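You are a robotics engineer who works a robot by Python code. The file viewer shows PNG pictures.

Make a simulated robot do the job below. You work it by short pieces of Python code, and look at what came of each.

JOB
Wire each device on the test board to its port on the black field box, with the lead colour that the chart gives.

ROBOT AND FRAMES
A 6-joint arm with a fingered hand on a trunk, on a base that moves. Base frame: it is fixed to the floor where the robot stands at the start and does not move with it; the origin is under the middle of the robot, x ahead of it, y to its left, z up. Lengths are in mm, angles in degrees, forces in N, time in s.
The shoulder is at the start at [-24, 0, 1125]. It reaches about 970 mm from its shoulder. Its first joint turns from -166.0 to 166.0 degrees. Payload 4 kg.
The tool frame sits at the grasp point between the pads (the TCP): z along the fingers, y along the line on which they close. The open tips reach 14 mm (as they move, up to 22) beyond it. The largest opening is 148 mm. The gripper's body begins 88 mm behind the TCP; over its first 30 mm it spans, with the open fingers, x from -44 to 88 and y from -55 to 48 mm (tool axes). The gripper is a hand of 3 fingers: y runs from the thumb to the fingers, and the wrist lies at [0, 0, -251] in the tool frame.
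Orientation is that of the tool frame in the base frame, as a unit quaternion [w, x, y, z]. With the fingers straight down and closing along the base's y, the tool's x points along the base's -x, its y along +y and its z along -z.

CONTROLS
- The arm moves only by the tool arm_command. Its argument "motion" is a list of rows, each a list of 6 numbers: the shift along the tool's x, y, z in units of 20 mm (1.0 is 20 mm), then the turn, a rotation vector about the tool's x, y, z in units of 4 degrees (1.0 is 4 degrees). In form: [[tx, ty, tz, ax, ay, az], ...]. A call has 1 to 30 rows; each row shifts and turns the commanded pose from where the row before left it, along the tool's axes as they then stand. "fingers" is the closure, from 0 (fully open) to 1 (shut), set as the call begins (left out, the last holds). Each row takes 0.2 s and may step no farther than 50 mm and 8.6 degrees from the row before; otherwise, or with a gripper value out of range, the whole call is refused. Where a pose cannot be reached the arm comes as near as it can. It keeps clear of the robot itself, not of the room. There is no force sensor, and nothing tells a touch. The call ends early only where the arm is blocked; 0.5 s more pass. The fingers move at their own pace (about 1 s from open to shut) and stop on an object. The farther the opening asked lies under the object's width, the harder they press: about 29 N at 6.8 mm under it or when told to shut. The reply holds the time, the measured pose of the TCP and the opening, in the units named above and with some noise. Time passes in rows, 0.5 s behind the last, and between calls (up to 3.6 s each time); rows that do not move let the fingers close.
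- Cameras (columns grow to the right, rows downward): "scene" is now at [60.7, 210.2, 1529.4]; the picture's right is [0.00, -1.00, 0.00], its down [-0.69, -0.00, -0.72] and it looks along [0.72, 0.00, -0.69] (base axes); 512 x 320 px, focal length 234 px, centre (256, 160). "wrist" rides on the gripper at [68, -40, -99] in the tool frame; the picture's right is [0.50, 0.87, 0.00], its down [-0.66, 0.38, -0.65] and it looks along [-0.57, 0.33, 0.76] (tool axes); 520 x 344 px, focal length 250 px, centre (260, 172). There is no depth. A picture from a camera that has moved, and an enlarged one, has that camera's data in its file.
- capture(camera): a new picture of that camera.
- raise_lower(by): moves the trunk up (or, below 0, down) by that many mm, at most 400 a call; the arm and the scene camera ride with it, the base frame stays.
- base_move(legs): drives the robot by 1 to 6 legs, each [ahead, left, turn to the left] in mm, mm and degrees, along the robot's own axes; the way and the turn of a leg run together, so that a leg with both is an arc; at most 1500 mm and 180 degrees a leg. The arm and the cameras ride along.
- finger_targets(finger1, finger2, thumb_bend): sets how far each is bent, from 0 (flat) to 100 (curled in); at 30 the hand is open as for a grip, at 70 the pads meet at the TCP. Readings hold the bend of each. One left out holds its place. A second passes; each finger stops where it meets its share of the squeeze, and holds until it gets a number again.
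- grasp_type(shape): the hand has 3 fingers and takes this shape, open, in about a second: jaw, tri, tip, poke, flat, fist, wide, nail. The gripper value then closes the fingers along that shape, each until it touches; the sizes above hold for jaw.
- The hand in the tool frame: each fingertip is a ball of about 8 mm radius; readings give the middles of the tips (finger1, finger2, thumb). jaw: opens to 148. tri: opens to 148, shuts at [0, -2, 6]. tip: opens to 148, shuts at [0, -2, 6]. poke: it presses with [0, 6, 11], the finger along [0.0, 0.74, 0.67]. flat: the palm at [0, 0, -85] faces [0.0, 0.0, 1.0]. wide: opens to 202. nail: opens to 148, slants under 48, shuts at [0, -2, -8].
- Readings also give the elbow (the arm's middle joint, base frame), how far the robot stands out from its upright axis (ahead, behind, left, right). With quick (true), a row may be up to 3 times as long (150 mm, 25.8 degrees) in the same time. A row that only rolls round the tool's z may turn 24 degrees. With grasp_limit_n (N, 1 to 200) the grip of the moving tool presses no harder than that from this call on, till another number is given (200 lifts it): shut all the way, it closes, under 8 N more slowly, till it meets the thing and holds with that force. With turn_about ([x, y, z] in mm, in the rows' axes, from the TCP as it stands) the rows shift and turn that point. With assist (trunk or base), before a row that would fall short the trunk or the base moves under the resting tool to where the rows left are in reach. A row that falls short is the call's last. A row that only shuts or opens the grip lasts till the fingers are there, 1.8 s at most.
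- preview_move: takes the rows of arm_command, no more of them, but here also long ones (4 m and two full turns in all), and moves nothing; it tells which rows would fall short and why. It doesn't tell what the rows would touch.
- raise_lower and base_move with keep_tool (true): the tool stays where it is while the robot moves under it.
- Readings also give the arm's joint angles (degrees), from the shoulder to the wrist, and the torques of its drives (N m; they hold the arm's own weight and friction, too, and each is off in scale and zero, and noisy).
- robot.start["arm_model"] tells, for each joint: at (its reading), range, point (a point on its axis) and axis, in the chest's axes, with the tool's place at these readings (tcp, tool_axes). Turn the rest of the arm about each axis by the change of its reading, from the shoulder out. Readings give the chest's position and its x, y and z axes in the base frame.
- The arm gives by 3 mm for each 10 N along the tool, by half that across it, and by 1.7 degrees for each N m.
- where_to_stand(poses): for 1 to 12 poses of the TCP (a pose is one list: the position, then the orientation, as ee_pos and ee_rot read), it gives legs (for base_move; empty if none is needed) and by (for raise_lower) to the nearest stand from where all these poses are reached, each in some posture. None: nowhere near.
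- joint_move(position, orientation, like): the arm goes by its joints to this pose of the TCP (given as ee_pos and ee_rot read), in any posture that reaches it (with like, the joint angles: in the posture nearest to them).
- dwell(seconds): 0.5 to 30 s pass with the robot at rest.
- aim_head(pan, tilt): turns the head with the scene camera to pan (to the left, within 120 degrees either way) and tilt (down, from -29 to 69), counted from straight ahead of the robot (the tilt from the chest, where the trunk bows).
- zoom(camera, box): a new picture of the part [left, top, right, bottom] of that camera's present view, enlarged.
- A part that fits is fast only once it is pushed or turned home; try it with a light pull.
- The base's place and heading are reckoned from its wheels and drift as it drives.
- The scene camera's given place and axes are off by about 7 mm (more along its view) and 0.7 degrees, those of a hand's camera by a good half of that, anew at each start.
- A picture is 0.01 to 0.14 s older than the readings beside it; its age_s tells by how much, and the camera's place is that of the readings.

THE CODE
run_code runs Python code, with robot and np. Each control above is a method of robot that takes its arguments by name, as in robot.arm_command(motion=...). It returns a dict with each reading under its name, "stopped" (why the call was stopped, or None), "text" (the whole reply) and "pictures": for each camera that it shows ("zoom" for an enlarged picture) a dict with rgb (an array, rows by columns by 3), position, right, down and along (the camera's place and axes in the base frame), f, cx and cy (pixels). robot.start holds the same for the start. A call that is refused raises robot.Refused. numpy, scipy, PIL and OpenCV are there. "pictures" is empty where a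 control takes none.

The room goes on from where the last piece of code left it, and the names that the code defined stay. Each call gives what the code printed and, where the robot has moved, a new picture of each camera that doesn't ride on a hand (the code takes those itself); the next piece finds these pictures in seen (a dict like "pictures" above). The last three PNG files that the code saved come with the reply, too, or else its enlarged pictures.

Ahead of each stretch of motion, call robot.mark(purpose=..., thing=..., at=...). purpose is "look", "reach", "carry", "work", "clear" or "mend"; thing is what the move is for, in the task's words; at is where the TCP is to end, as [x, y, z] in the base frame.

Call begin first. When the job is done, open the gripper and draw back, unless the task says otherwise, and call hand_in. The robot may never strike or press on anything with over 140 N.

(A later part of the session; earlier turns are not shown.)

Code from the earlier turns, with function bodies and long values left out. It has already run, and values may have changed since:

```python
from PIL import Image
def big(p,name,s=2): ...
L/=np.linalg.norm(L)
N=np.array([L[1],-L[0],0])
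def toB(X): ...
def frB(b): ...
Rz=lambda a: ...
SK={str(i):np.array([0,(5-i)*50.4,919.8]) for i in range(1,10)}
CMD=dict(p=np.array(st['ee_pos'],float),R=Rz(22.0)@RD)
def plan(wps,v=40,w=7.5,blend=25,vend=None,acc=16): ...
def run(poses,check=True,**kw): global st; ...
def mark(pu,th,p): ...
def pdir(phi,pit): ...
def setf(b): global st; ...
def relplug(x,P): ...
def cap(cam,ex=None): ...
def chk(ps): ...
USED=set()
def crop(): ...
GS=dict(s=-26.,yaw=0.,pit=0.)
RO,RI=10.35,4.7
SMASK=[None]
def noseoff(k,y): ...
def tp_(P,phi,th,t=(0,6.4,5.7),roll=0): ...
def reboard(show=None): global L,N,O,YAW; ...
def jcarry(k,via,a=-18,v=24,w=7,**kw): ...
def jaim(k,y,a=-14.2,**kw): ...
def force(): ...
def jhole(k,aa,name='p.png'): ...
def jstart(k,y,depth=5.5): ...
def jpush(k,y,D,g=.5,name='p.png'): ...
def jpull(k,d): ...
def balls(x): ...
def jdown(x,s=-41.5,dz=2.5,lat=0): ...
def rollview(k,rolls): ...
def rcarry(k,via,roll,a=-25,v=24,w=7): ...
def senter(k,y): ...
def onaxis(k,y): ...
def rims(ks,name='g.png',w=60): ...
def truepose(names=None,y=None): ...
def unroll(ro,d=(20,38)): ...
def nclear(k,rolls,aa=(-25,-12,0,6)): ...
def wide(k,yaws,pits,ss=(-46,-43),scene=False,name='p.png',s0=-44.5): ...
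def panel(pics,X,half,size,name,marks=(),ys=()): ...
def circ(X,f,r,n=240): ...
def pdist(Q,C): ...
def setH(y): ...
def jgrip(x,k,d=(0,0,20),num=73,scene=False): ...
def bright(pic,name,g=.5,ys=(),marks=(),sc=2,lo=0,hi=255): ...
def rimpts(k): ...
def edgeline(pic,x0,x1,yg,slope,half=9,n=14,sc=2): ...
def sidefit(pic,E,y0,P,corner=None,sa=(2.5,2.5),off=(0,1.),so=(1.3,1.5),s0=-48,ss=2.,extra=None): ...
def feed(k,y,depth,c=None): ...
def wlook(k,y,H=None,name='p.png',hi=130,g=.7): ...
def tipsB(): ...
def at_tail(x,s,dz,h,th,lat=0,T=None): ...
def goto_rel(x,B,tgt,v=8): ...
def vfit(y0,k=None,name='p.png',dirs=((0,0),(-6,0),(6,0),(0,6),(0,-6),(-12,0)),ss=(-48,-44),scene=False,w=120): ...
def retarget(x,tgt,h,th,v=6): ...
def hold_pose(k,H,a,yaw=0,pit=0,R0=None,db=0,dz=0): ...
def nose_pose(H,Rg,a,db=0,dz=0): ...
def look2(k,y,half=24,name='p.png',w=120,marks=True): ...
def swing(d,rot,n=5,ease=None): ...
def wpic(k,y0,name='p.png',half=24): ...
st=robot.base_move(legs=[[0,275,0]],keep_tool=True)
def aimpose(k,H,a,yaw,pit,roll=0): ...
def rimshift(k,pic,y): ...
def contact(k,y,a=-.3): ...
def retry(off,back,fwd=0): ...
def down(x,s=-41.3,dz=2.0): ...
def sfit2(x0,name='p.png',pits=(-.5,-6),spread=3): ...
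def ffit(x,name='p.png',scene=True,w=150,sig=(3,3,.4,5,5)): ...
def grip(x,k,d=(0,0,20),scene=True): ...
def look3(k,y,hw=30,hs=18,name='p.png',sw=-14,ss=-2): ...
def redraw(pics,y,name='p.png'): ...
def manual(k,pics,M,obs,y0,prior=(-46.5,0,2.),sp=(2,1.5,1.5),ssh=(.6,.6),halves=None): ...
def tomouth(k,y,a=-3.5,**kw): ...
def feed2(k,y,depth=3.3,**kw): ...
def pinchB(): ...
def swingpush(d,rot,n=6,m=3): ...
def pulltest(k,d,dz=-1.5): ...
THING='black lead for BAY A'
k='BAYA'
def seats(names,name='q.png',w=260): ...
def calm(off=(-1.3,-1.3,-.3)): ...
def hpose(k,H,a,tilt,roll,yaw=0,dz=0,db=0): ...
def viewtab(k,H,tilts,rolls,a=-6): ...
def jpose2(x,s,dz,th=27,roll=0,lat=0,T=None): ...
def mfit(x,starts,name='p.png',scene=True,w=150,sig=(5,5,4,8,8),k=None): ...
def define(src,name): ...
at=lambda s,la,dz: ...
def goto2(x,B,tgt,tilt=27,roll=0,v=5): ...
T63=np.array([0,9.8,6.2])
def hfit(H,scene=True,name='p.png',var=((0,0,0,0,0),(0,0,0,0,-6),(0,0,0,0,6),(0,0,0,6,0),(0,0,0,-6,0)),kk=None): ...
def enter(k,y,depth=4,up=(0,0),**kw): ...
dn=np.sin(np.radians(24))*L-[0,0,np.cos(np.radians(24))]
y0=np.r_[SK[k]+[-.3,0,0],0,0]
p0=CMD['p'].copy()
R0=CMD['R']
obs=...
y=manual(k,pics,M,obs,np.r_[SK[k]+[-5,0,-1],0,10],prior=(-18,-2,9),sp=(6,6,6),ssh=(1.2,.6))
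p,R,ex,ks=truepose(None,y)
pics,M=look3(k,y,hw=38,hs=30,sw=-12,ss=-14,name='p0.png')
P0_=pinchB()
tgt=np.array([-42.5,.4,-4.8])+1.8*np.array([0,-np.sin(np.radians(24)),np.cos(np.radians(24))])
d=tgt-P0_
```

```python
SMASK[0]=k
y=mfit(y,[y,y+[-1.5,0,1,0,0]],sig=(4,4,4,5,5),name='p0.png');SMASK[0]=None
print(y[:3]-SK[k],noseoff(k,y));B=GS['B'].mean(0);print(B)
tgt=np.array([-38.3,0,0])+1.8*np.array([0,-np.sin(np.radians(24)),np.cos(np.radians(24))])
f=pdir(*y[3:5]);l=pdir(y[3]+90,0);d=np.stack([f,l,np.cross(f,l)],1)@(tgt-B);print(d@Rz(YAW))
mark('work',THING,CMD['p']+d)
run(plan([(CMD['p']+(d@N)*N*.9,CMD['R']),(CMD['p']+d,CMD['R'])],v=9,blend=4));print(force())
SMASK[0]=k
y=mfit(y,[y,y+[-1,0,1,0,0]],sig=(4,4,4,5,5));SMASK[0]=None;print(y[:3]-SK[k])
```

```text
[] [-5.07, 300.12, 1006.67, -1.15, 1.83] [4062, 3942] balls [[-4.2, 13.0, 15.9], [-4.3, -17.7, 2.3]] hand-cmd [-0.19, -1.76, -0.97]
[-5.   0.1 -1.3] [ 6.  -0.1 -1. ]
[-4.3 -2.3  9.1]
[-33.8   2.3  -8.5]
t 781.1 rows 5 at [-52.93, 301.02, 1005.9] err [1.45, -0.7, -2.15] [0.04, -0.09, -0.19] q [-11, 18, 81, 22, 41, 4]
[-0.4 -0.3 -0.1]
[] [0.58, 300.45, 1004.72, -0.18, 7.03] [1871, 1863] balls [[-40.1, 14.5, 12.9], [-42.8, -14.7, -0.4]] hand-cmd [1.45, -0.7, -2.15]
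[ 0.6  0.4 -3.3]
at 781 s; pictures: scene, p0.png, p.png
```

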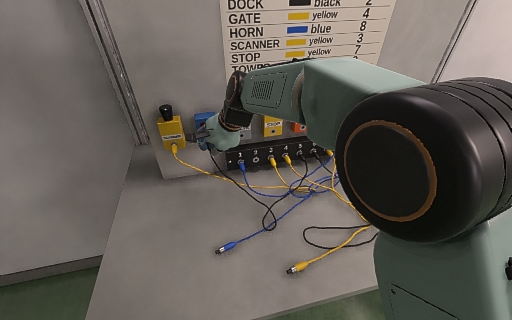

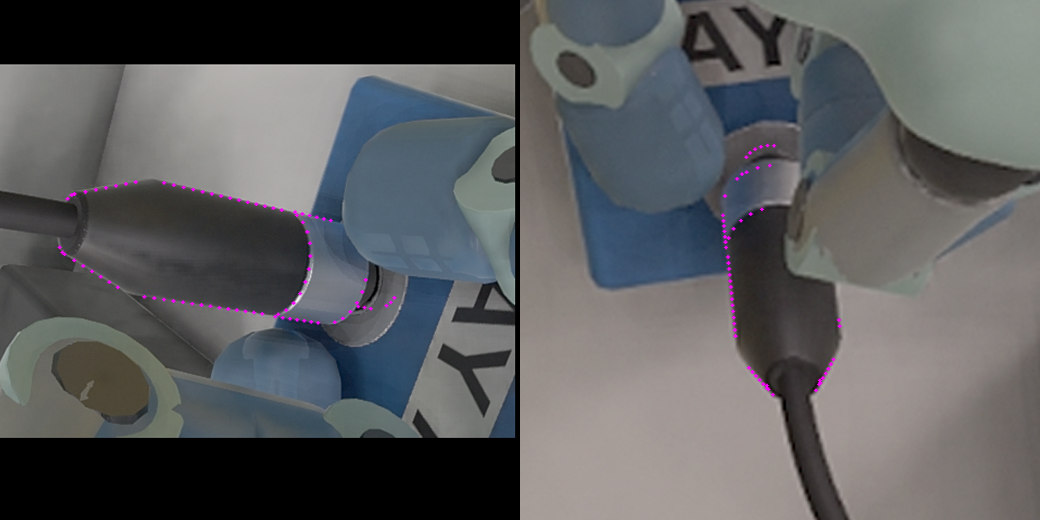

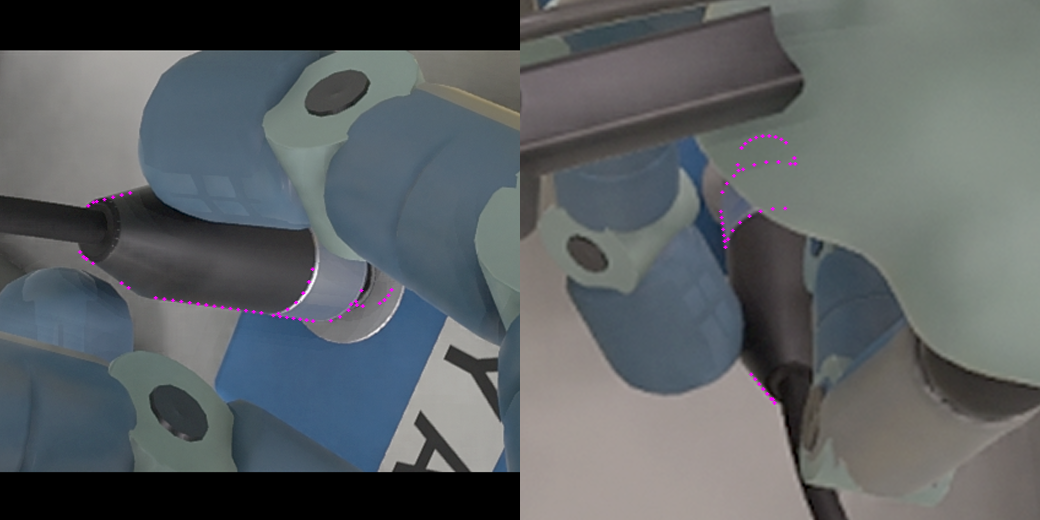

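```python
print(pinchB());GS['tq']=np.array(st['joint torques'])
setf([69,69,None]);print(force())
b=st['bend']
if abs(b[0]-b[1])<=1.01:
    setf([100,100,None]);print(force())
print(pinchB())
y=np.r_[SK[k]+[-5,0,-1],0,3];pics,M=look3(k,y,hw=38,hs=30,sw=-16,ss=-18)
```

```text
[-41.3   0.5  -2.2]
bend [68.0, 68.0, 100.0] tips [[8.9, 2.9, 7.2], [-8.7, 3.3, 7.3], [0.3, 28.1, -37.1]] 
[0.5 0.3 0.4]
bend [73.0, 74.0, 100.0] tips [[4.3, -1.6, 2.0], [-2.8, -0.6, 0.8], [0.3, 28.1, -37.1]] 
[-1.7 -0.4  1.9]
[-53.9   1.5  -3. ]
['2:38', 0.01] ring [-5.0, 0.0, -1.0] [0. 3.] nose [5.98, 0.0, -0.42]
at 783 s; pictures: scene, p.png
```

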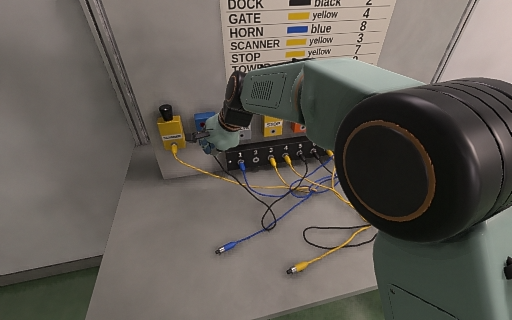

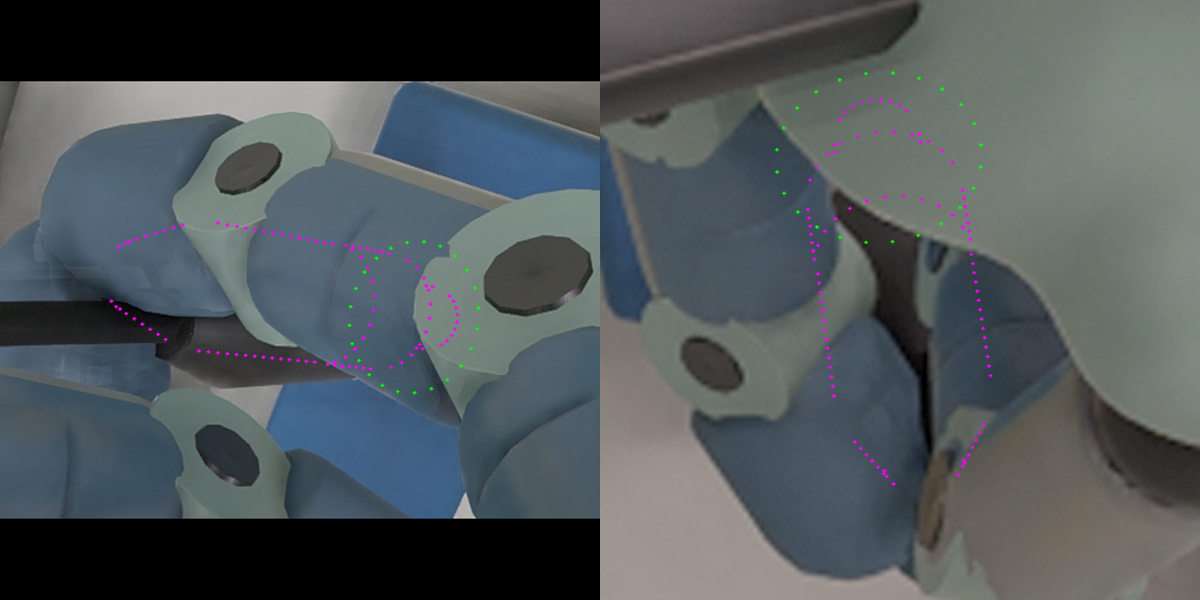

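```python
setf([64,64,None]);print(force(),pinchB())
pics,M=look3(k,y,hw=38,hs=30,sw=-16,ss=-22)
```

```text
bend [63.0, 63.0, 100.0] tips [[17.3, 9.9, 6.1], [-16.7, 9.5, 6.2], [-0.2, 28.6, -38.5]] 
[ 0.3 -0.  -0.1] [-42.4   0.3  -1.9]
['2:44', 0.01] ring [-5.0, 0.0, -1.0] [0. 3.] nose [5.98, 0.0, -0.42]
at 784 s; pictures: scene, p.png
```

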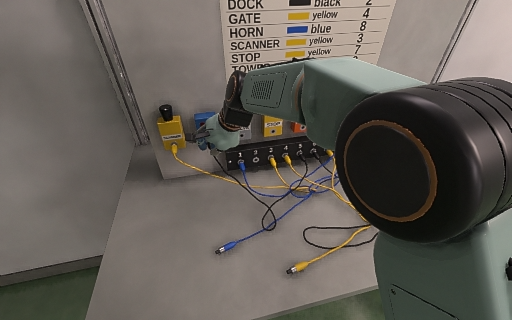

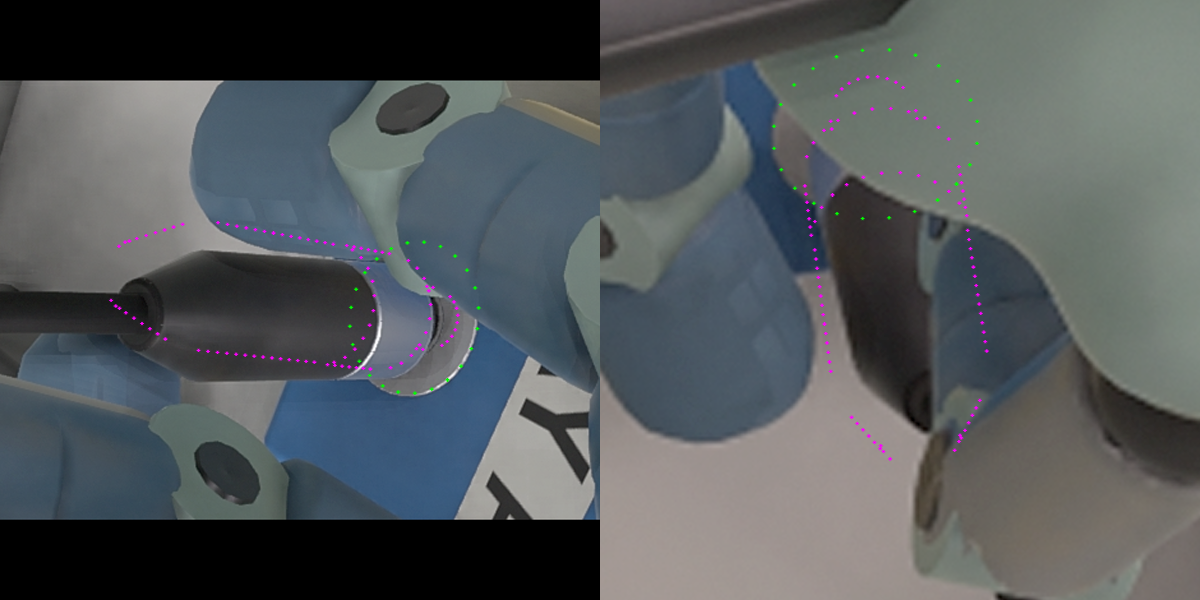

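```python
obs=[dict(tail=[(142,313)],side=[(230,252),(320,258),(220,380),(320,379)],rear=[(372,285),(380,320),(372,355),(358,373)],front=[(430,310),(428,345),(410,368)],rim=[(385,387),(410,396),(445,383),(470,345)]),
     dict(side=[(235,270),(255,355)],tail=[(326,401)],rear=[(228,205),(245,180)],rim=[(176,135),(185,175),(203,193)])]
y=manual(k,pics,M,obs,np.r_[SK[k]+[-4,0,0],4,-3],prior=(-38,2,-3),sp=(10,10,10),ssh=(1.,.6))
p,R,ex,ks=truepose(None,y);print(relplug(y,p+np.array(st['fingertips'])[:2]@R.T).round(1),pinchB(),toB(frB(y[:3])-44*pdir(*y[3:5]))-SK[k])
```

```text
['2:45', 0.01] ring [-4.52, -1.13, -0.65] ang [ 1.9 -1.9] nose [6.47, -0.77, -1.03] shift [-0.2  0.2  0.2 -0. ] rms 1.1 sd [0.6 0.2 0.4 0.3 0.5] P [-37.7   2.6  -2.6]
in hand yaw 1.2 tilt 28.6
[[-37.2  18.1   4.5]
 [-38.2 -12.8  -9.6]] [-42.4   0.3  -1.9] [-48.5  -2.6   0.8]
at 784 s; pictures: 9850_zoom.png, 9852_zoom.png, 9854_zoom.png
```

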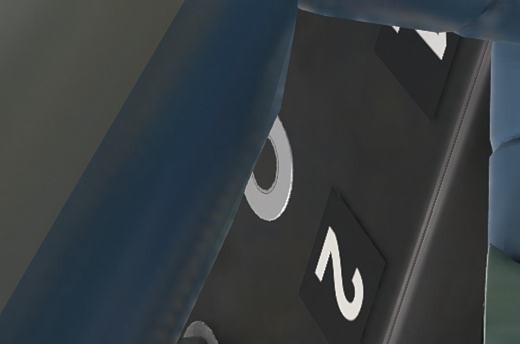

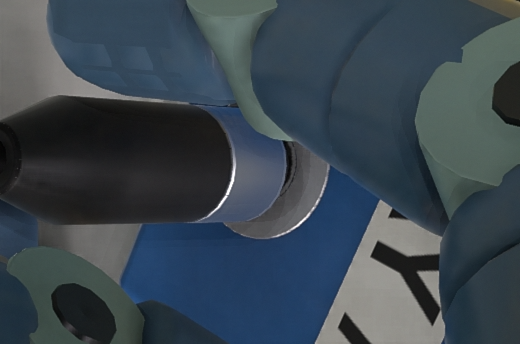

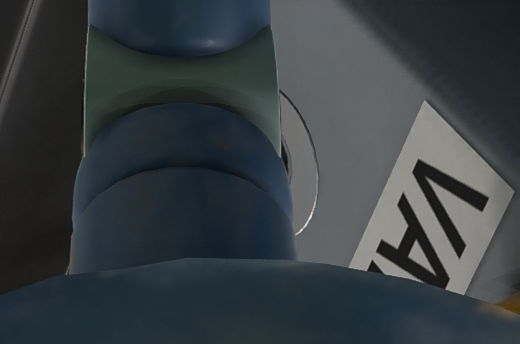

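```python
B=relplug(y,p+np.array(st['fingertips'])[:2]@R.T).mean(0)
f=pdir(*y[3:5]);l=pdir(y[3]+90,0);d=np.stack([f,l,np.cross(f,l)],1)@(np.array([-35.5,-.9,2.0])-B);print(d@Rz(YAW))
run([(CMD['p']+d*.55,CMD['R']),(CMD['p']+d,CMD['R'])]);GS['tq']=np.array(st['joint torques'])
setf([68,68,None]);print(force(),pinchB())
pics,M=look3(k,y,hw=38,hs=30,sw=-16,ss=-22)
```

```text
[ 2.5 -3.5  4.5]
t 785.3 rows 2 at [-51.35, 297.69, 1011.5] err [0.61, -0.55, -1.47] [0.03, 0.0, -0.25] q [-11, 18, 80, 22, 42, 4]
bend [68.0, 68.0, 100.0] tips [[10.9, 4.3, 6.3], [-10.6, 4.8, 5.4], [0.1, 27.8, -37.8]] 
[-0.1 -0.5  0.7] [-44.   -1.    0.2]
[] ring [-4.52, -1.13, -0.65] [ 1.9 -1.9] nose [6.47, -0.77, -1.03]
at 786 s; pictures: scene, p.png
```

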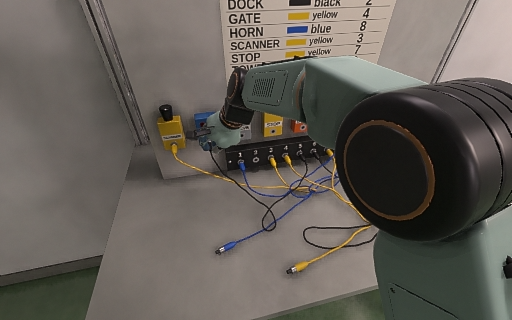

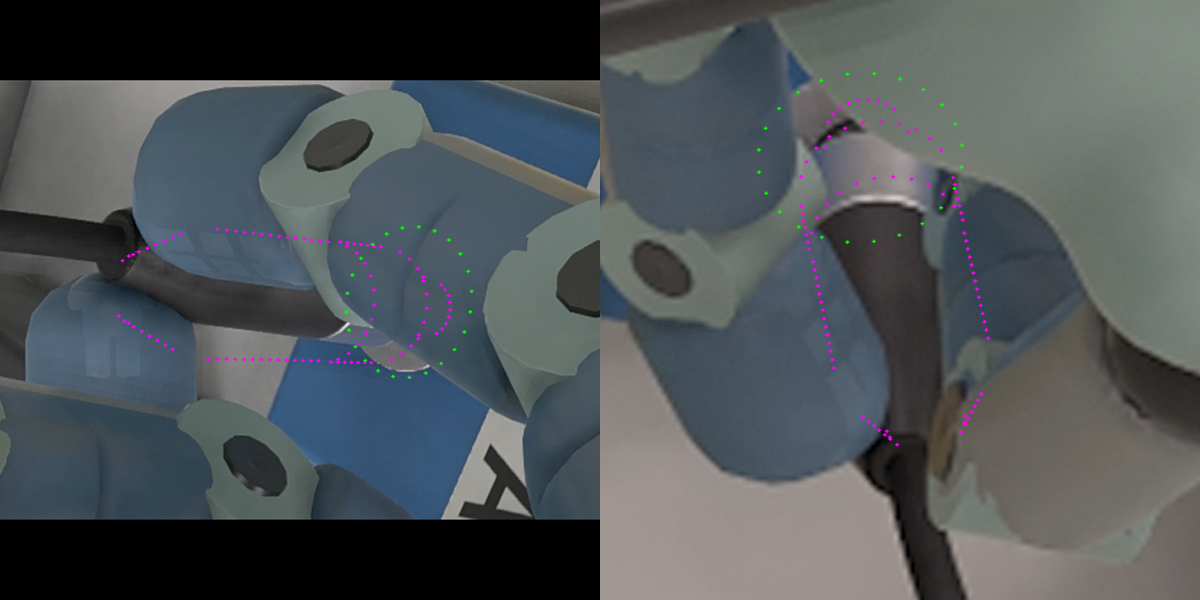

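```python
p0=CMD['p'].copy();R0=CMD['R']
run([(p0+d*N+e*(-.3*L+[0,0,3.5]),R0) for d,e in ((2,.55),(5.5,1),(9.5,1),(13,1))]);print(st['fingertips'],st['bend'],'F',force(),pinchB())
pics,M=look3(k,y0,hw=38,hs=30,sw=-16,ss=-18)
```

```text
t 787.6 rows 4 at [-39.73, 295.51, 1015.7] err [-0.88, -2.34, -0.51] [0.15, -0.02, -0.26] q [-10, 20, 76, 21, 44, 4]
[[10.6, 9.5, 7.4], [-9.8, 8.8, 6.9], [0.7, 28.7, -40.2]] [65.0, 66.0, 100.0] F [ 0.7 -0.3 -1.7] [-27.8  -3.4   6.1]
[] ring [-0.3, 0.0, 0.0] [0. 0.] nose [10.7, 0.0, 0.0]
at 788 s; pictures: scene, p.png
```

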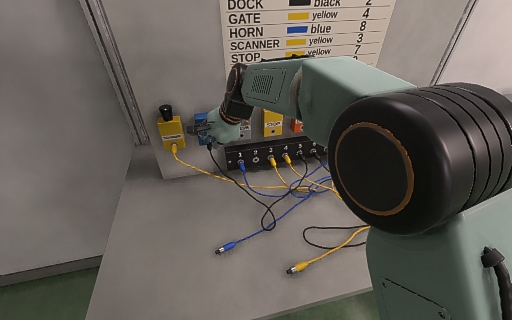

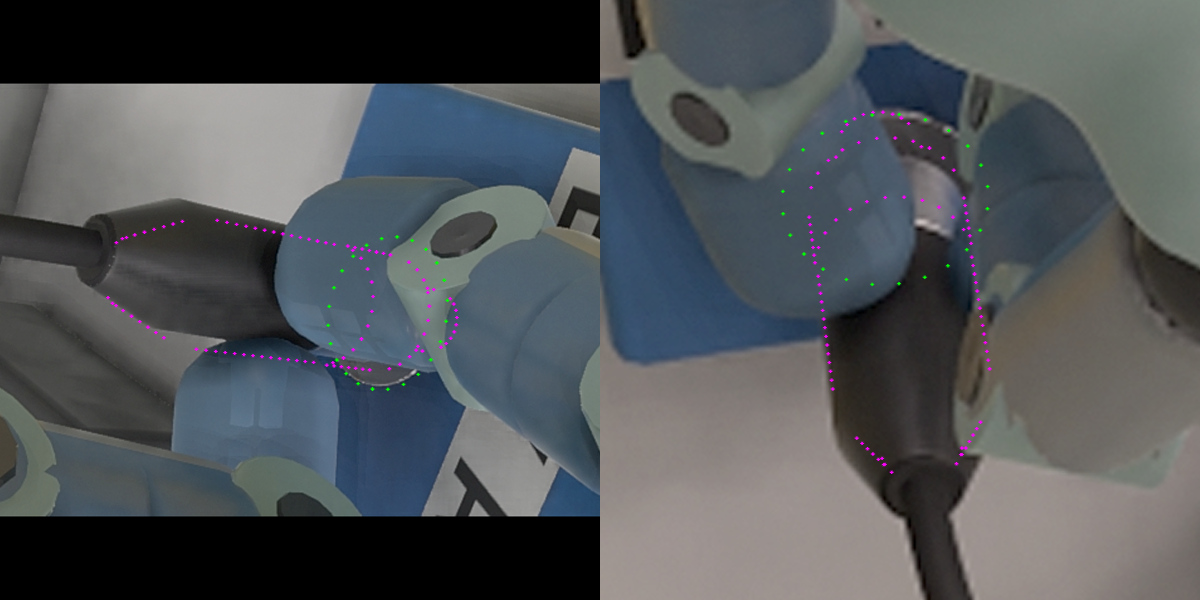

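```python
setf([65,65,None]);print(force(),pinchB())
pics,M=look3(k,np.r_[SK[k]+[-4.5,0,-.5],0,4],hw=38,hs=30,sw=-16,ss=-18)
SMASK[0]=k
y=mfit(np.r_[SK[k]+[-4.5,0,-.5],0,4],[np.r_[SK[k]+[-4.5,0,-.5],0,4],np.r_[SK[k]+[-5.5,0,0],0,2]],sig=(2,2,2,5,5),name='p0.png');SMASK[0]=None
print(y[:3]-SK[k],noseoff(k,y),toB(frB(y[:3])-44*pdir(*y[3:5]))-SK[k])
```

```text
bend [64.0, 65.0, 100.0] tips [[16.1, 8.6, 6.1], [-16.1, 8.1, 6.0], [-0.2, 27.7, -39.1]] 
[-1.2 -0.7  1.4] [-27.8  -3.6   5.5]
[] ring [-4.5, 0.0, -0.5] [0. 4.] nose [6.47, 0.0, 0.27]
[] [-0.88, 300.43, 1007.04, 0.35, 6.17] [2763, 2758] balls [[-25.0, 10.8, 15.9], [-27.2, -18.5, 2.8]] hand-cmd [0.4, -1.87, -1.49]
[-0.8  0.4 -1. ] [10.1  0.5  0.2] [-44.6   0.2  -5.7]
at 789 s; pictures: scene, p.png, p0.png
```

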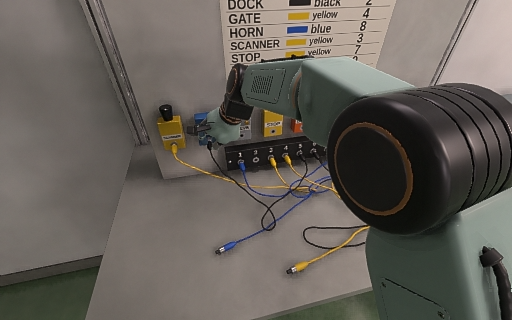

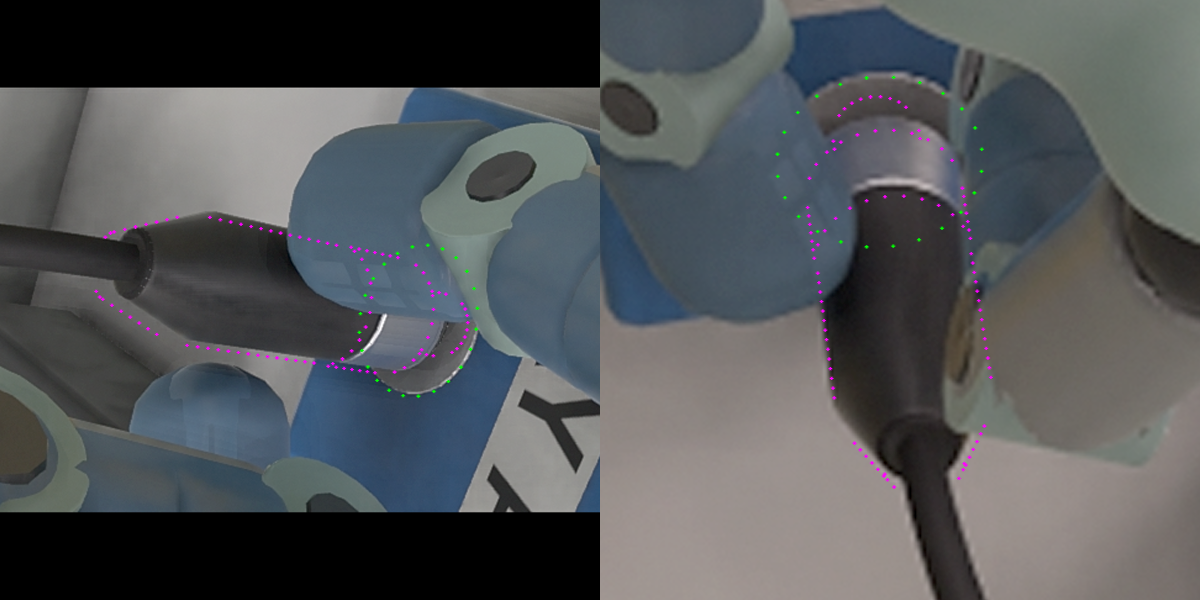

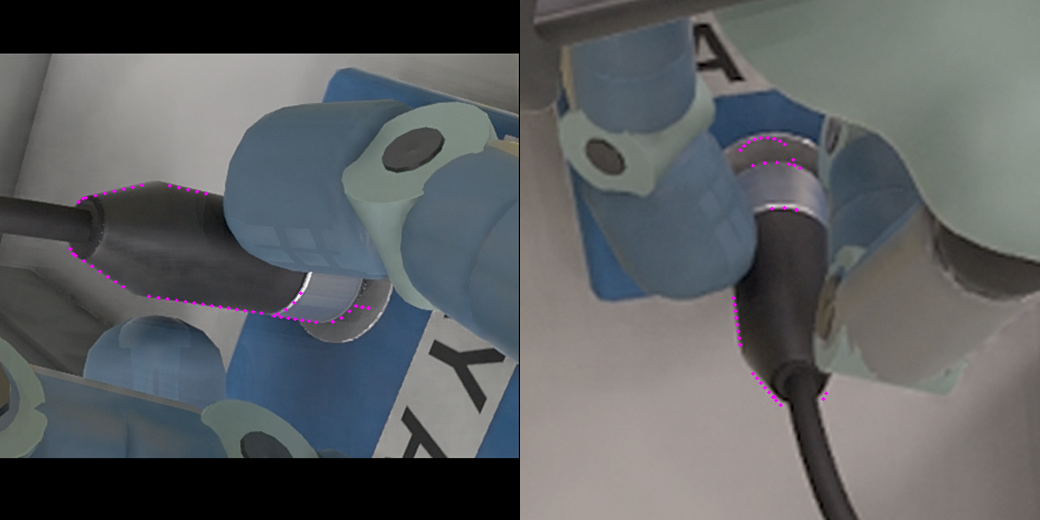

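```python
Pn=np.array([-27.9,-3.1,5.8]);tg=np.array([-48.5,.1,-3.4]);d=(tg-Pn)@Rz(YAW).T;print(d@Rz(YAW))
run(plan([(CMD['p']+(d@N)*N*.85,CMD['R']),(CMD['p']+d,CMD['R'])],v=8,blend=4));GS['tq']=np.array(st['joint torques'])
setf([68.5,68.5,None]);print(force(),pinchB())
y=np.r_[SK[k]+[-2.5,0,-.7],0,4]
pics,M=look3(k,y,hw=38,hs=30,sw=-26,ss=-30)
```

```text
[-20.6   3.2  -9.2]
t 789.9 rows 4 at [-57.68, 299.9, 1006.0] err [1.46, -0.92, -1.49] [0.02, -0.1, -0.26] q [-11, 17, 82, 22, 40, 3]
bend [68.0, 68.0, 100.0] tips [[11.3, 6.2, 6.2], [-10.4, 5.6, 5.7], [-0.2, 27.7, -39.1]] 
[ 0.5  0.2 -0.8] [-50.    0.6  -4.1]
['2:53', 0.0] ring [-2.5, 0.0, -0.7] [0. 4.] nose [8.47, 0.0, 0.07]
at 791 s; pictures: scene, p.png
```

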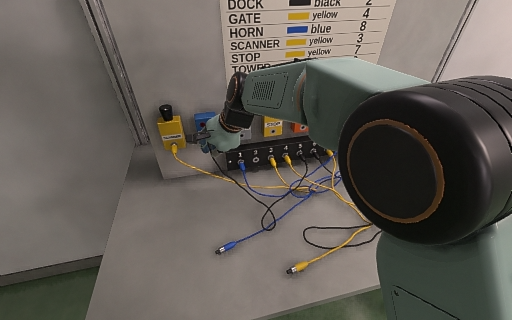

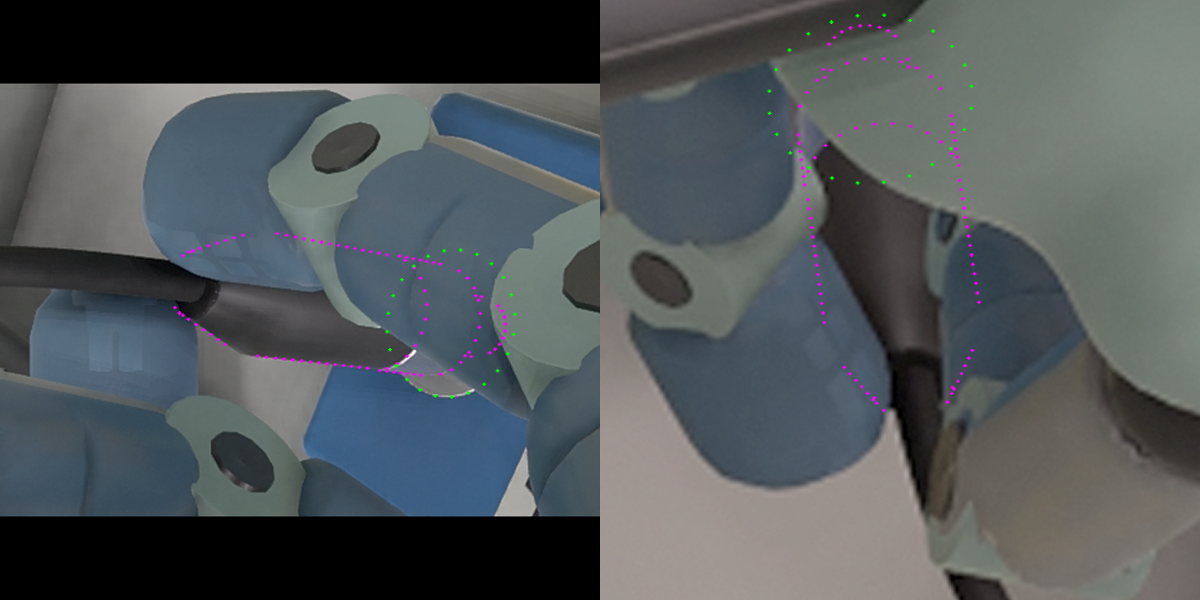

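```python
setf([70,70,None]);print(force(),pinchB())
p0=CMD['p'].copy();R0=CMD['R']
run([(p0+d*N+[0,0,e],R0) for d,e in ((4,.5),(8.5,1.2))]);print(st['fingertips'],st['bend'],'F',force(),pinchB())
pics,M=look3(k,y,hw=38,hs=30,sw=-26,ss=-30)
```

```text
bend [70.0, 68.0, 100.0] tips [[7.1, 5.0, 5.9], [-10.2, 3.9, 7.7], [0.1, 28.2, -39.9]] 
[-0.6 -0.5 -2.2] [-50.5  -0.2  -6.3]
t 793.2 rows 2 at [-51.72, 299.99, 1006.4] err [-0.97, -0.53, -1.97] [-0.05, 0.29, -0.1] q [-11, 18, 80, 22, 42, 4]
[[8.5, 1.0, 7.4], [-2.3, 3.4, 4.1], [0.6, 28.1, -39.0]] [70.0, 72.0, 100.0] F [6.6 0.7 1.8] [-48.    4.5  -4.6]
['2:28', 0.01] ring [-2.5, 0.0, -0.7] [0. 4.] nose [8.47, 0.0, 0.07]
at 793 s; pictures: scene, p.png
```

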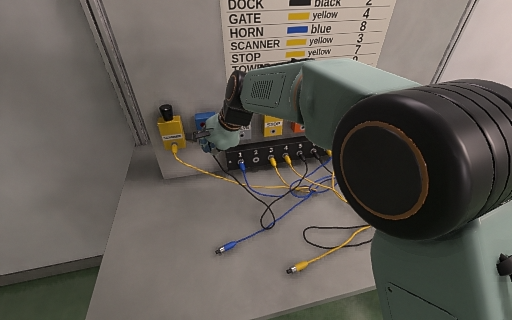

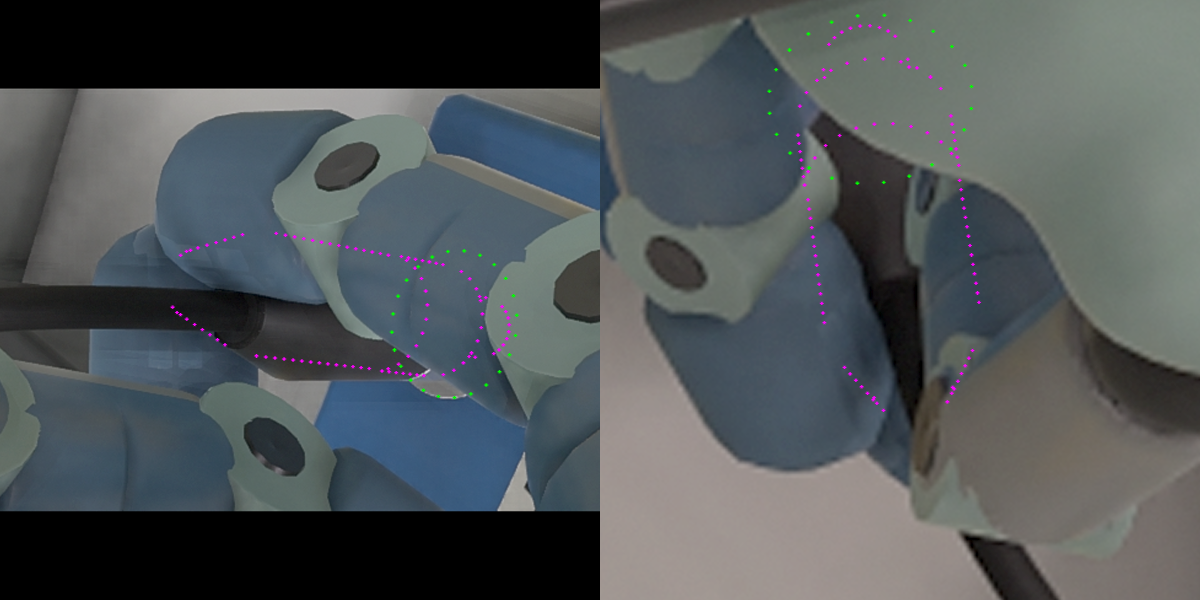

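```python
p0=CMD['p'].copy();R0=CMD['R']
run([(p0+d*N+[0,0,e],R0) for d,e in ((2,-.6),(4.5,-1.2))]);print(st['fingertips'],st['bend'],'F',force(),pinchB())
pics,M=look3(k,y0,hw=38,hs=30,sw=-22,ss=-26)
```

```text
t 794.3 rows 2 at [-47.65, 300.73, 1005.2] err [-1.44, 0.29, -2.0] [-0.07, 0.27, -0.13] q [-11, 19, 79, 21, 42, 4]
[[6.3, 3.8, 4.8], [-8.4, 4.0, 6.2], [0.6, 28.1, -39.0]] [71.0, 69.0, 100.0] F [ 3.3 -1.7  2. ] [-41.5   1.4  -6. ]
[] ring [-0.3, 0.0, 0.0] [0. 0.] nose [10.7, 0.0, 0.0]
at 795 s; pictures: scene, p.png
```

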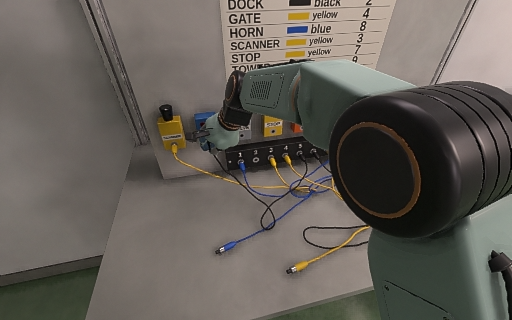

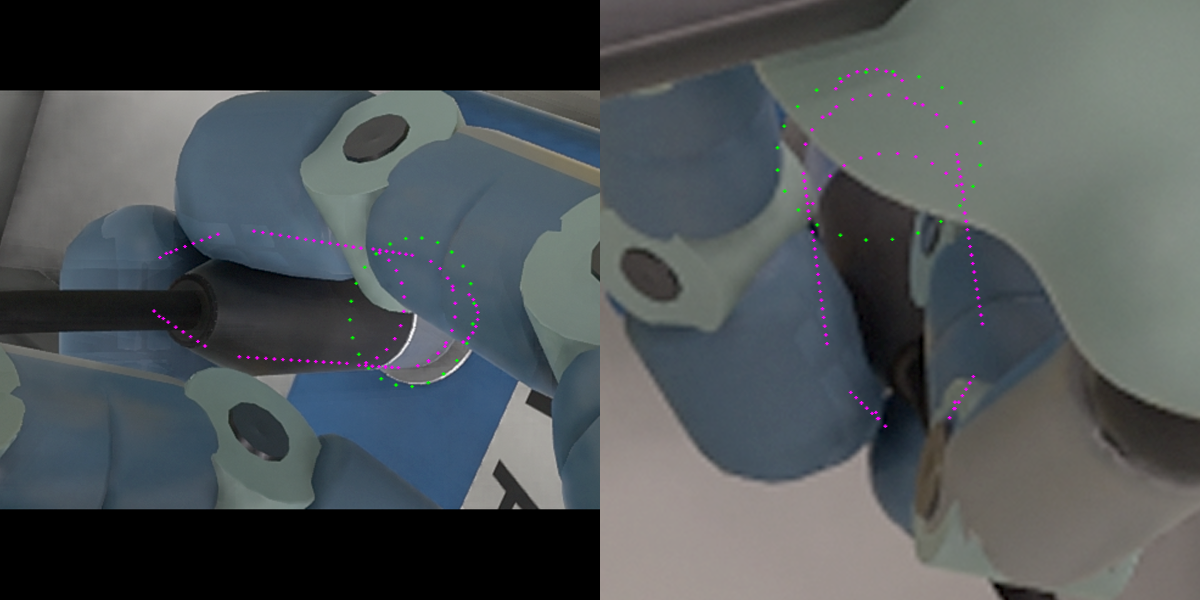

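```python
setf([63,63,None]);print(force(),pinchB())
pics,M=look3(k,y0,hw=34,hs=30,sw=-20,ss=-24)
```

```text
bend [63.0, 63.0, 100.0] tips [[17.9, 11.6, 6.0], [-17.8, 11.1, 6.1], [-0.8, 27.8, -38.2]] 
[-0.1  0.2 -0.1] [-33.1   1.3  -2.6]
[] ring [-0.3, 0.0, 0.0] [0. 0.] nose [10.7, 0.0, 0.0]
at 796 s; pictures: scene, p.png
```

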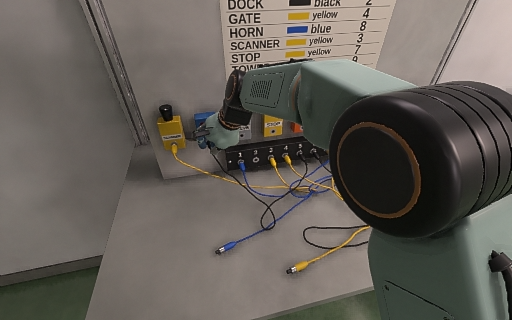

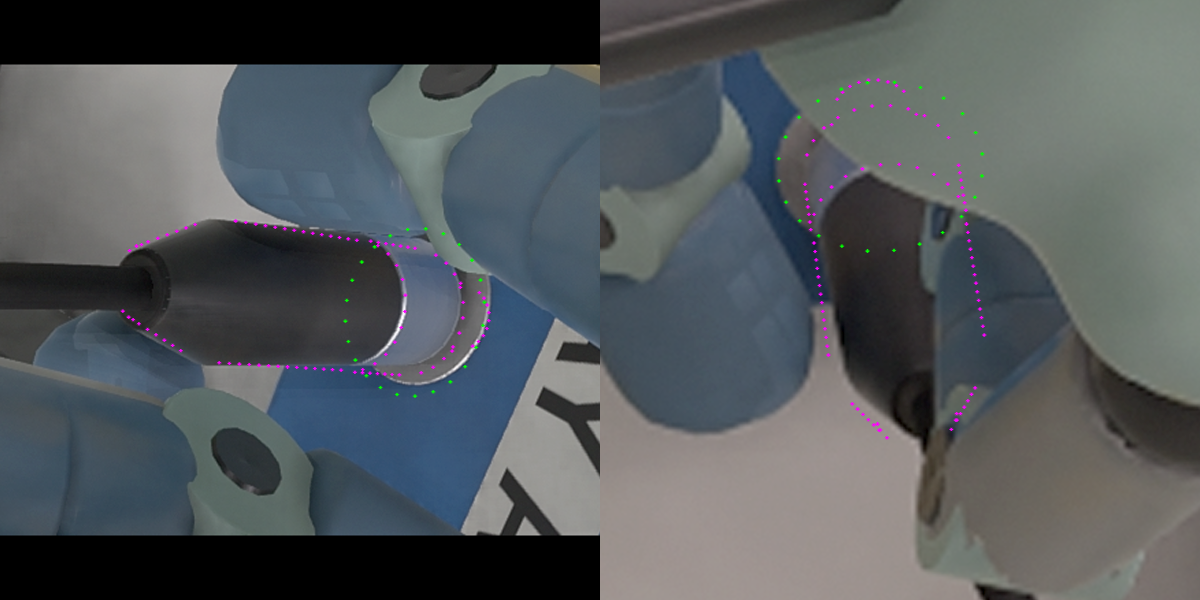

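```python
obs=[dict(tail=[(145,287)],side=[(240,221),(340,232),(230,365),(340,365)],rear=[(393,255),(404,295),(398,335),(375,360)],front=[(452,265),(459,295),(452,335),(432,358)],rim=[(385,377),(415,384),(455,368),(482,330),(489,295)]),
     dict(side=[(226,275),(245,360)],tail=[(322,400)],rear=[(225,205),(250,180)],rim=[(182,140),(179,170),(190,210),(210,232)])]
y=manual(k,pics,M,obs,np.r_[SK[k]+[-1,0,0],2,-2],prior=(-33,2,-3),sp=(10,10,10),ssh=(1.2,.6))
p,R,ex,ks=truepose(None,y);B=relplug(y,p+np.array(st['fingertips'])[:2]@R.T).mean(0);print(B,toB(frB(y[:3])-44*pdir(*y[3:5]))-SK[k])
Image.fromarray(np.asarray(pics[0]['rgb']).astype('uint8')).save('p.png')
```

```text
[] ring [-0.25, -0.71, -0.79] ang [ 1.1 -2.6] nose [10.74, -0.5, -1.29] shift [ 0.4 -1.4 -0.1 -0. ] rms 0.75 sd [0.6 0.2 0.4 0.3 0.5] P [-32.7   2.7  -3.2]
in hand yaw 0.1 tilt 28.8
[-32.7   2.7  -3.2] [-44.2  -1.5   1.2]
at 796 s; pictures: p.png
```

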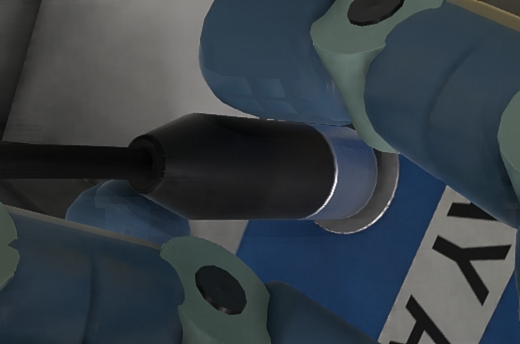

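```python
f=pdir(*y[3:5]);l=pdir(y[3]+90,0);d=np.stack([f,l,np.cross(f,l)],1)@(np.array([-26.5,-.3,.7])-B)
run([(CMD['p']+d*.5,CMD['R']),(CMD['p']+d,CMD['R'])]);GS['tq']=np.array(st['joint torques'])
setf([66.5,66.5,None]);print(force(),pinchB())
run([(CMD['p']+3*N+.8*L,CMD['R'])]);setf([100,100,None]);print(force(),pinchB())
p0=CMD['p'].copy();R0=CMD['R']
run([(p0+d*N,R0) for d in (4,8,11)]);print(st['fingertips'],st['bend'],'F',force(),pinchB())
pics,M=look3(k,y0,hw=34,hs=30,sw=-20,ss=-18)
```

```text
t 796.7 rows 2 at [-39.06, 298.26, 1008.6] err [1.16, -0.12, -1.32] [-0.01, 0.22, -0.15] q [-10, 20, 76, 21, 43, 4]
bend [66.0, 66.0, 100.0] tips [[14.3, 6.7, 6.3], [-14.3, 8.1, 6.1], [-0.8, 27.8, -38.2]] 
[-1.6 -1.3  0.1] [-28.7  -0.9  -0.8]
t 798.4 rows 1 at [-37.96, 297.5, 1009.6] err [-0.99, -1.75, -1.29] [-0.08, 0.11, -0.23] q [-10, 20, 76, 21, 44, 4]
bend [68.0, 68.0, 100.0] tips [[14.0, 4.2, 4.1], [-11.9, 3.2, 5.1], [0.8, 28.1, -38.5]] 
[-4.2 -0.4  0.2] [-28.5  -0.   -0.1]
t 800.2 rows 3 at [-27.69, 297.05, 1009.2] err [-1.5, -1.11, -1.33] [0.11, 0.18, -0.04] q [-10, 22, 73, 21, 45, 4]
[[12.9, -1.4, 1.9], [-11.9, -1.8, 3.3], [0.8, 28.1, -38.5]] [70.0, 70.0, 100.0] F [ 6.1 -0.5  0.4] [-27.3  -0.6  -0.8]
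[] ring [-0.3, 0.0, 0.0] [0. 0.] nose [10.7, 0.0, 0.0]
at 800 s; pictures: scene, p.png
```

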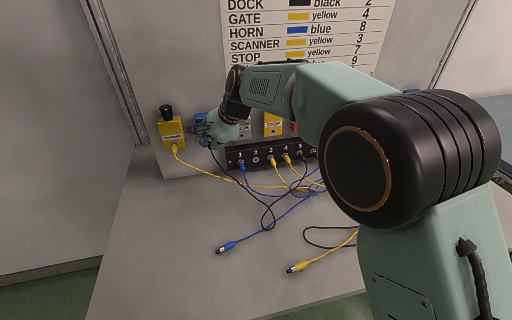

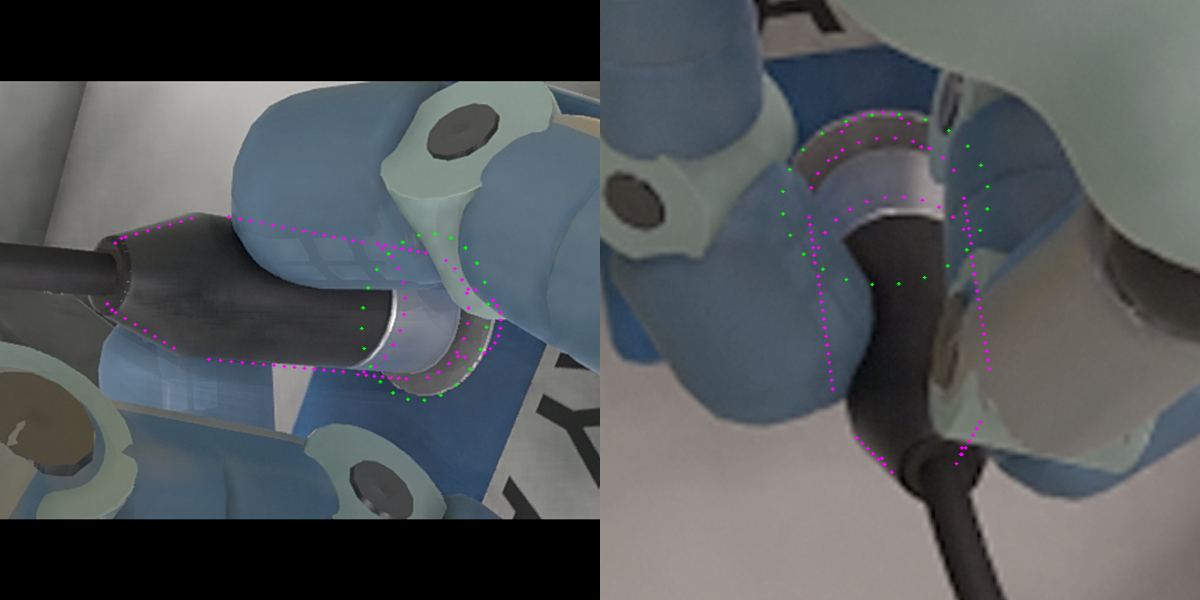

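```python
p0=CMD['p'].copy();R0=CMD['R']
run([(p0+d*N+e*(.8*L+[0,0,.5]),R0) for d,e in ((3,.6),(6,1),(9,1))]);print(st['fingertips'],st['bend'],'F',force(),pinchB())
pics,M=look3(k,y0,hw=34,hs=30,sw=-20,ss=-18)
```

```text
t 801.1 rows 3 at [-20.32, 299.59, 1010.5] err [-3.55, -0.21, -0.8] [0.07, 0.32, -0.05] q [-10, 24, 70, 21, 46, 5]
[[12.1, -2.3, 0.5], [-11.3, -3.5, 3.4], [0.8, 28.1, -38.5]] [71.0, 71.0, 100.0] F [ 8.1 -0.8  0.9] [-21.8   1.    0.2]
[] ring [-0.3, 0.0, 0.0] [0. 0.] nose [10.7, 0.0, 0.0]
at 801 s; pictures: scene, p.png
```

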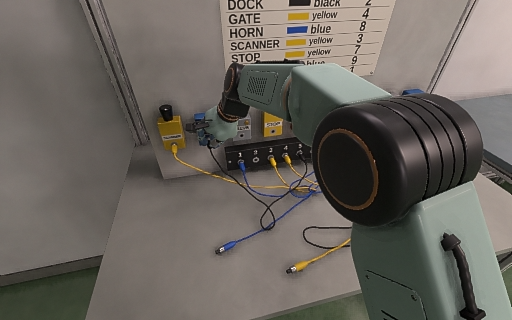

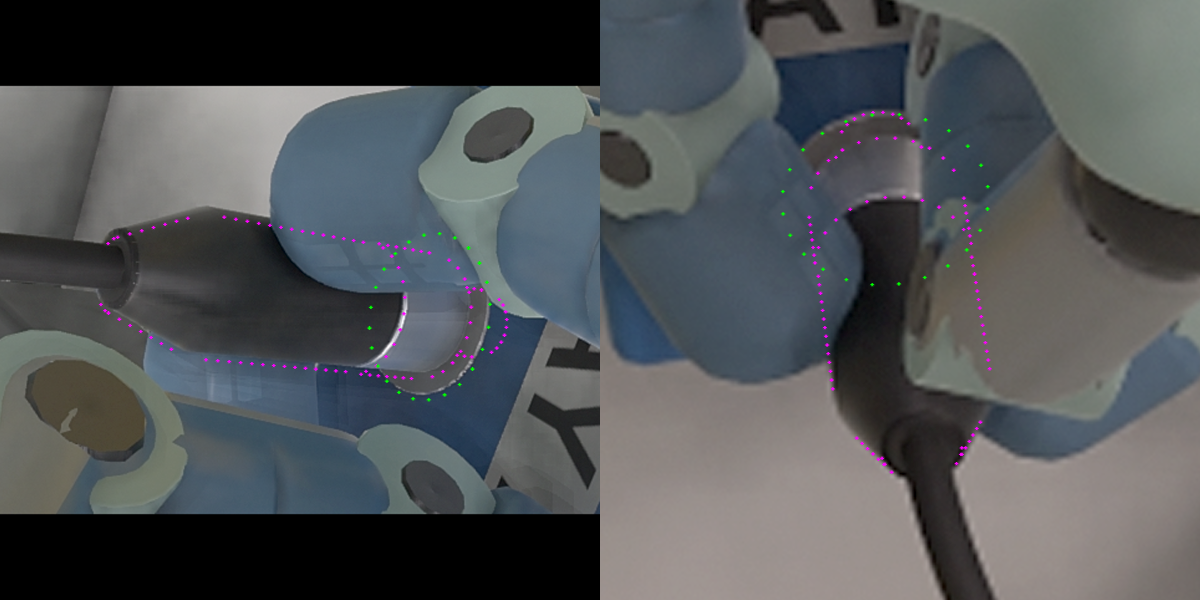

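```python
p0=CMD['p'].copy();R0=CMD['R']
run([(p0-d*N,R0) for d in (3,8,13,16)]);print(st['fingertips'],st['bend'],'F',force(),pinchB())
pics,M=look3(k,y0,hw=34,hs=30,sw=-20,ss=-18)
```

```text
t 802.1 rows 4 at [-29.85, 299.2, 1008.8] err [2.98, -0.93, -2.42] [-0.04, 0.08, -0.25] q [-10, 22, 74, 21, 44, 4]
[[13.2, 4.9, 3.6], [-12.0, 3.1, 5.0], [0.8, 28.1, -38.5]] [68.0, 68.0, 100.0] F [-7.2 -1.2  0.7] [-24.1   0.   -0.6]
[] ring [-0.3, 0.0, 0.0] [0. 0.] nose [10.7, 0.0, 0.0]
at 802 s; pictures: scene, p.png
```

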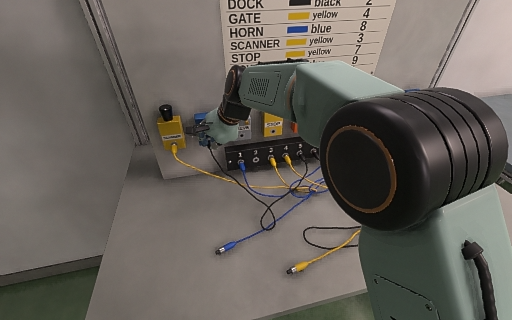

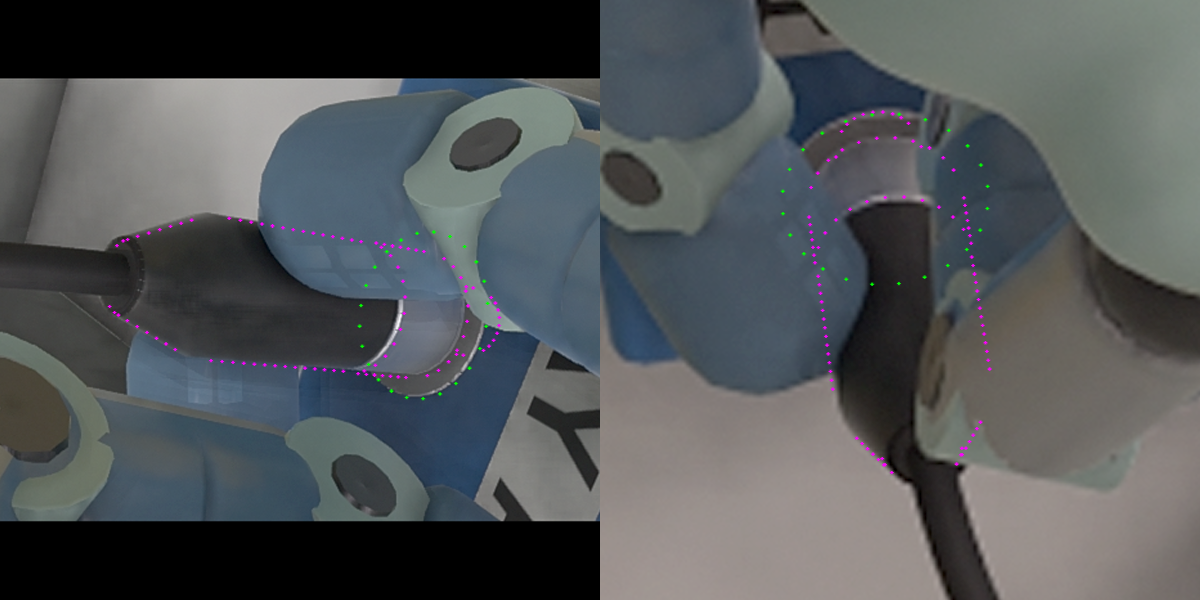

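```python
USED.add(k);mark('clear',THING,CMD['p']-30*N+[0,0,50])
setf([62.5,62.5,None]);print(force())
upv=-dn
ps=plan([(CMD['p']+22*upv-4*N,CMD['R']),(CMD['p']+50*upv-45*N,CMD['R'])],v=22,blend=10,vend=14);run(ps)
k='2';THING='black lead for DOCK, port 2'
Pw,Rw=tp_((-262,-205,1000),-55,27,T63);mark('reach',THING,Pw)
ps=plan([tp_((-210,180,1060),-10,27,T63,10),tp_((-270,-100,1040),-45,27,T63),(Pw,Rw)],v=40,w=7,blend=40);chk(ps);run(ps)
big(cap('wrist'),'w.png')
z=robot.zoom(camera='scene',box=[190,120,440,280])['pictures']['zoom'];bright(z,'p.png',.6,sc=2)
```

```text
bend [61.0, 62.0, 100.0] tips [[21.0, 10.7, 6.3], [-20.9, 11.0, 6.6], [0.2, 28.4, -38.4]] 
[-0.6 -0.4  0.6]
t 804.4 rows 4 at [-78.21, 280.66, 1055.6] err [-0.11, 1.35, -1.58] [0.08, 0.04, -0.12] q [-9, 12, 82, 21, 46, 4]
q min [-9, -15, 84, -8, 38, 4, 0] max [34, 10, 114, 20, 46, 28, 0]
t 808.2 rows 17 at [-271.12, -196.74, 1001.1] err [-1.62, -1.84, 0.77] [0.14, -0.18, -0.34] q [34, 1, 106, -6, 38, 27]
at 808 s; pictures: scene, w.png, p.png
```

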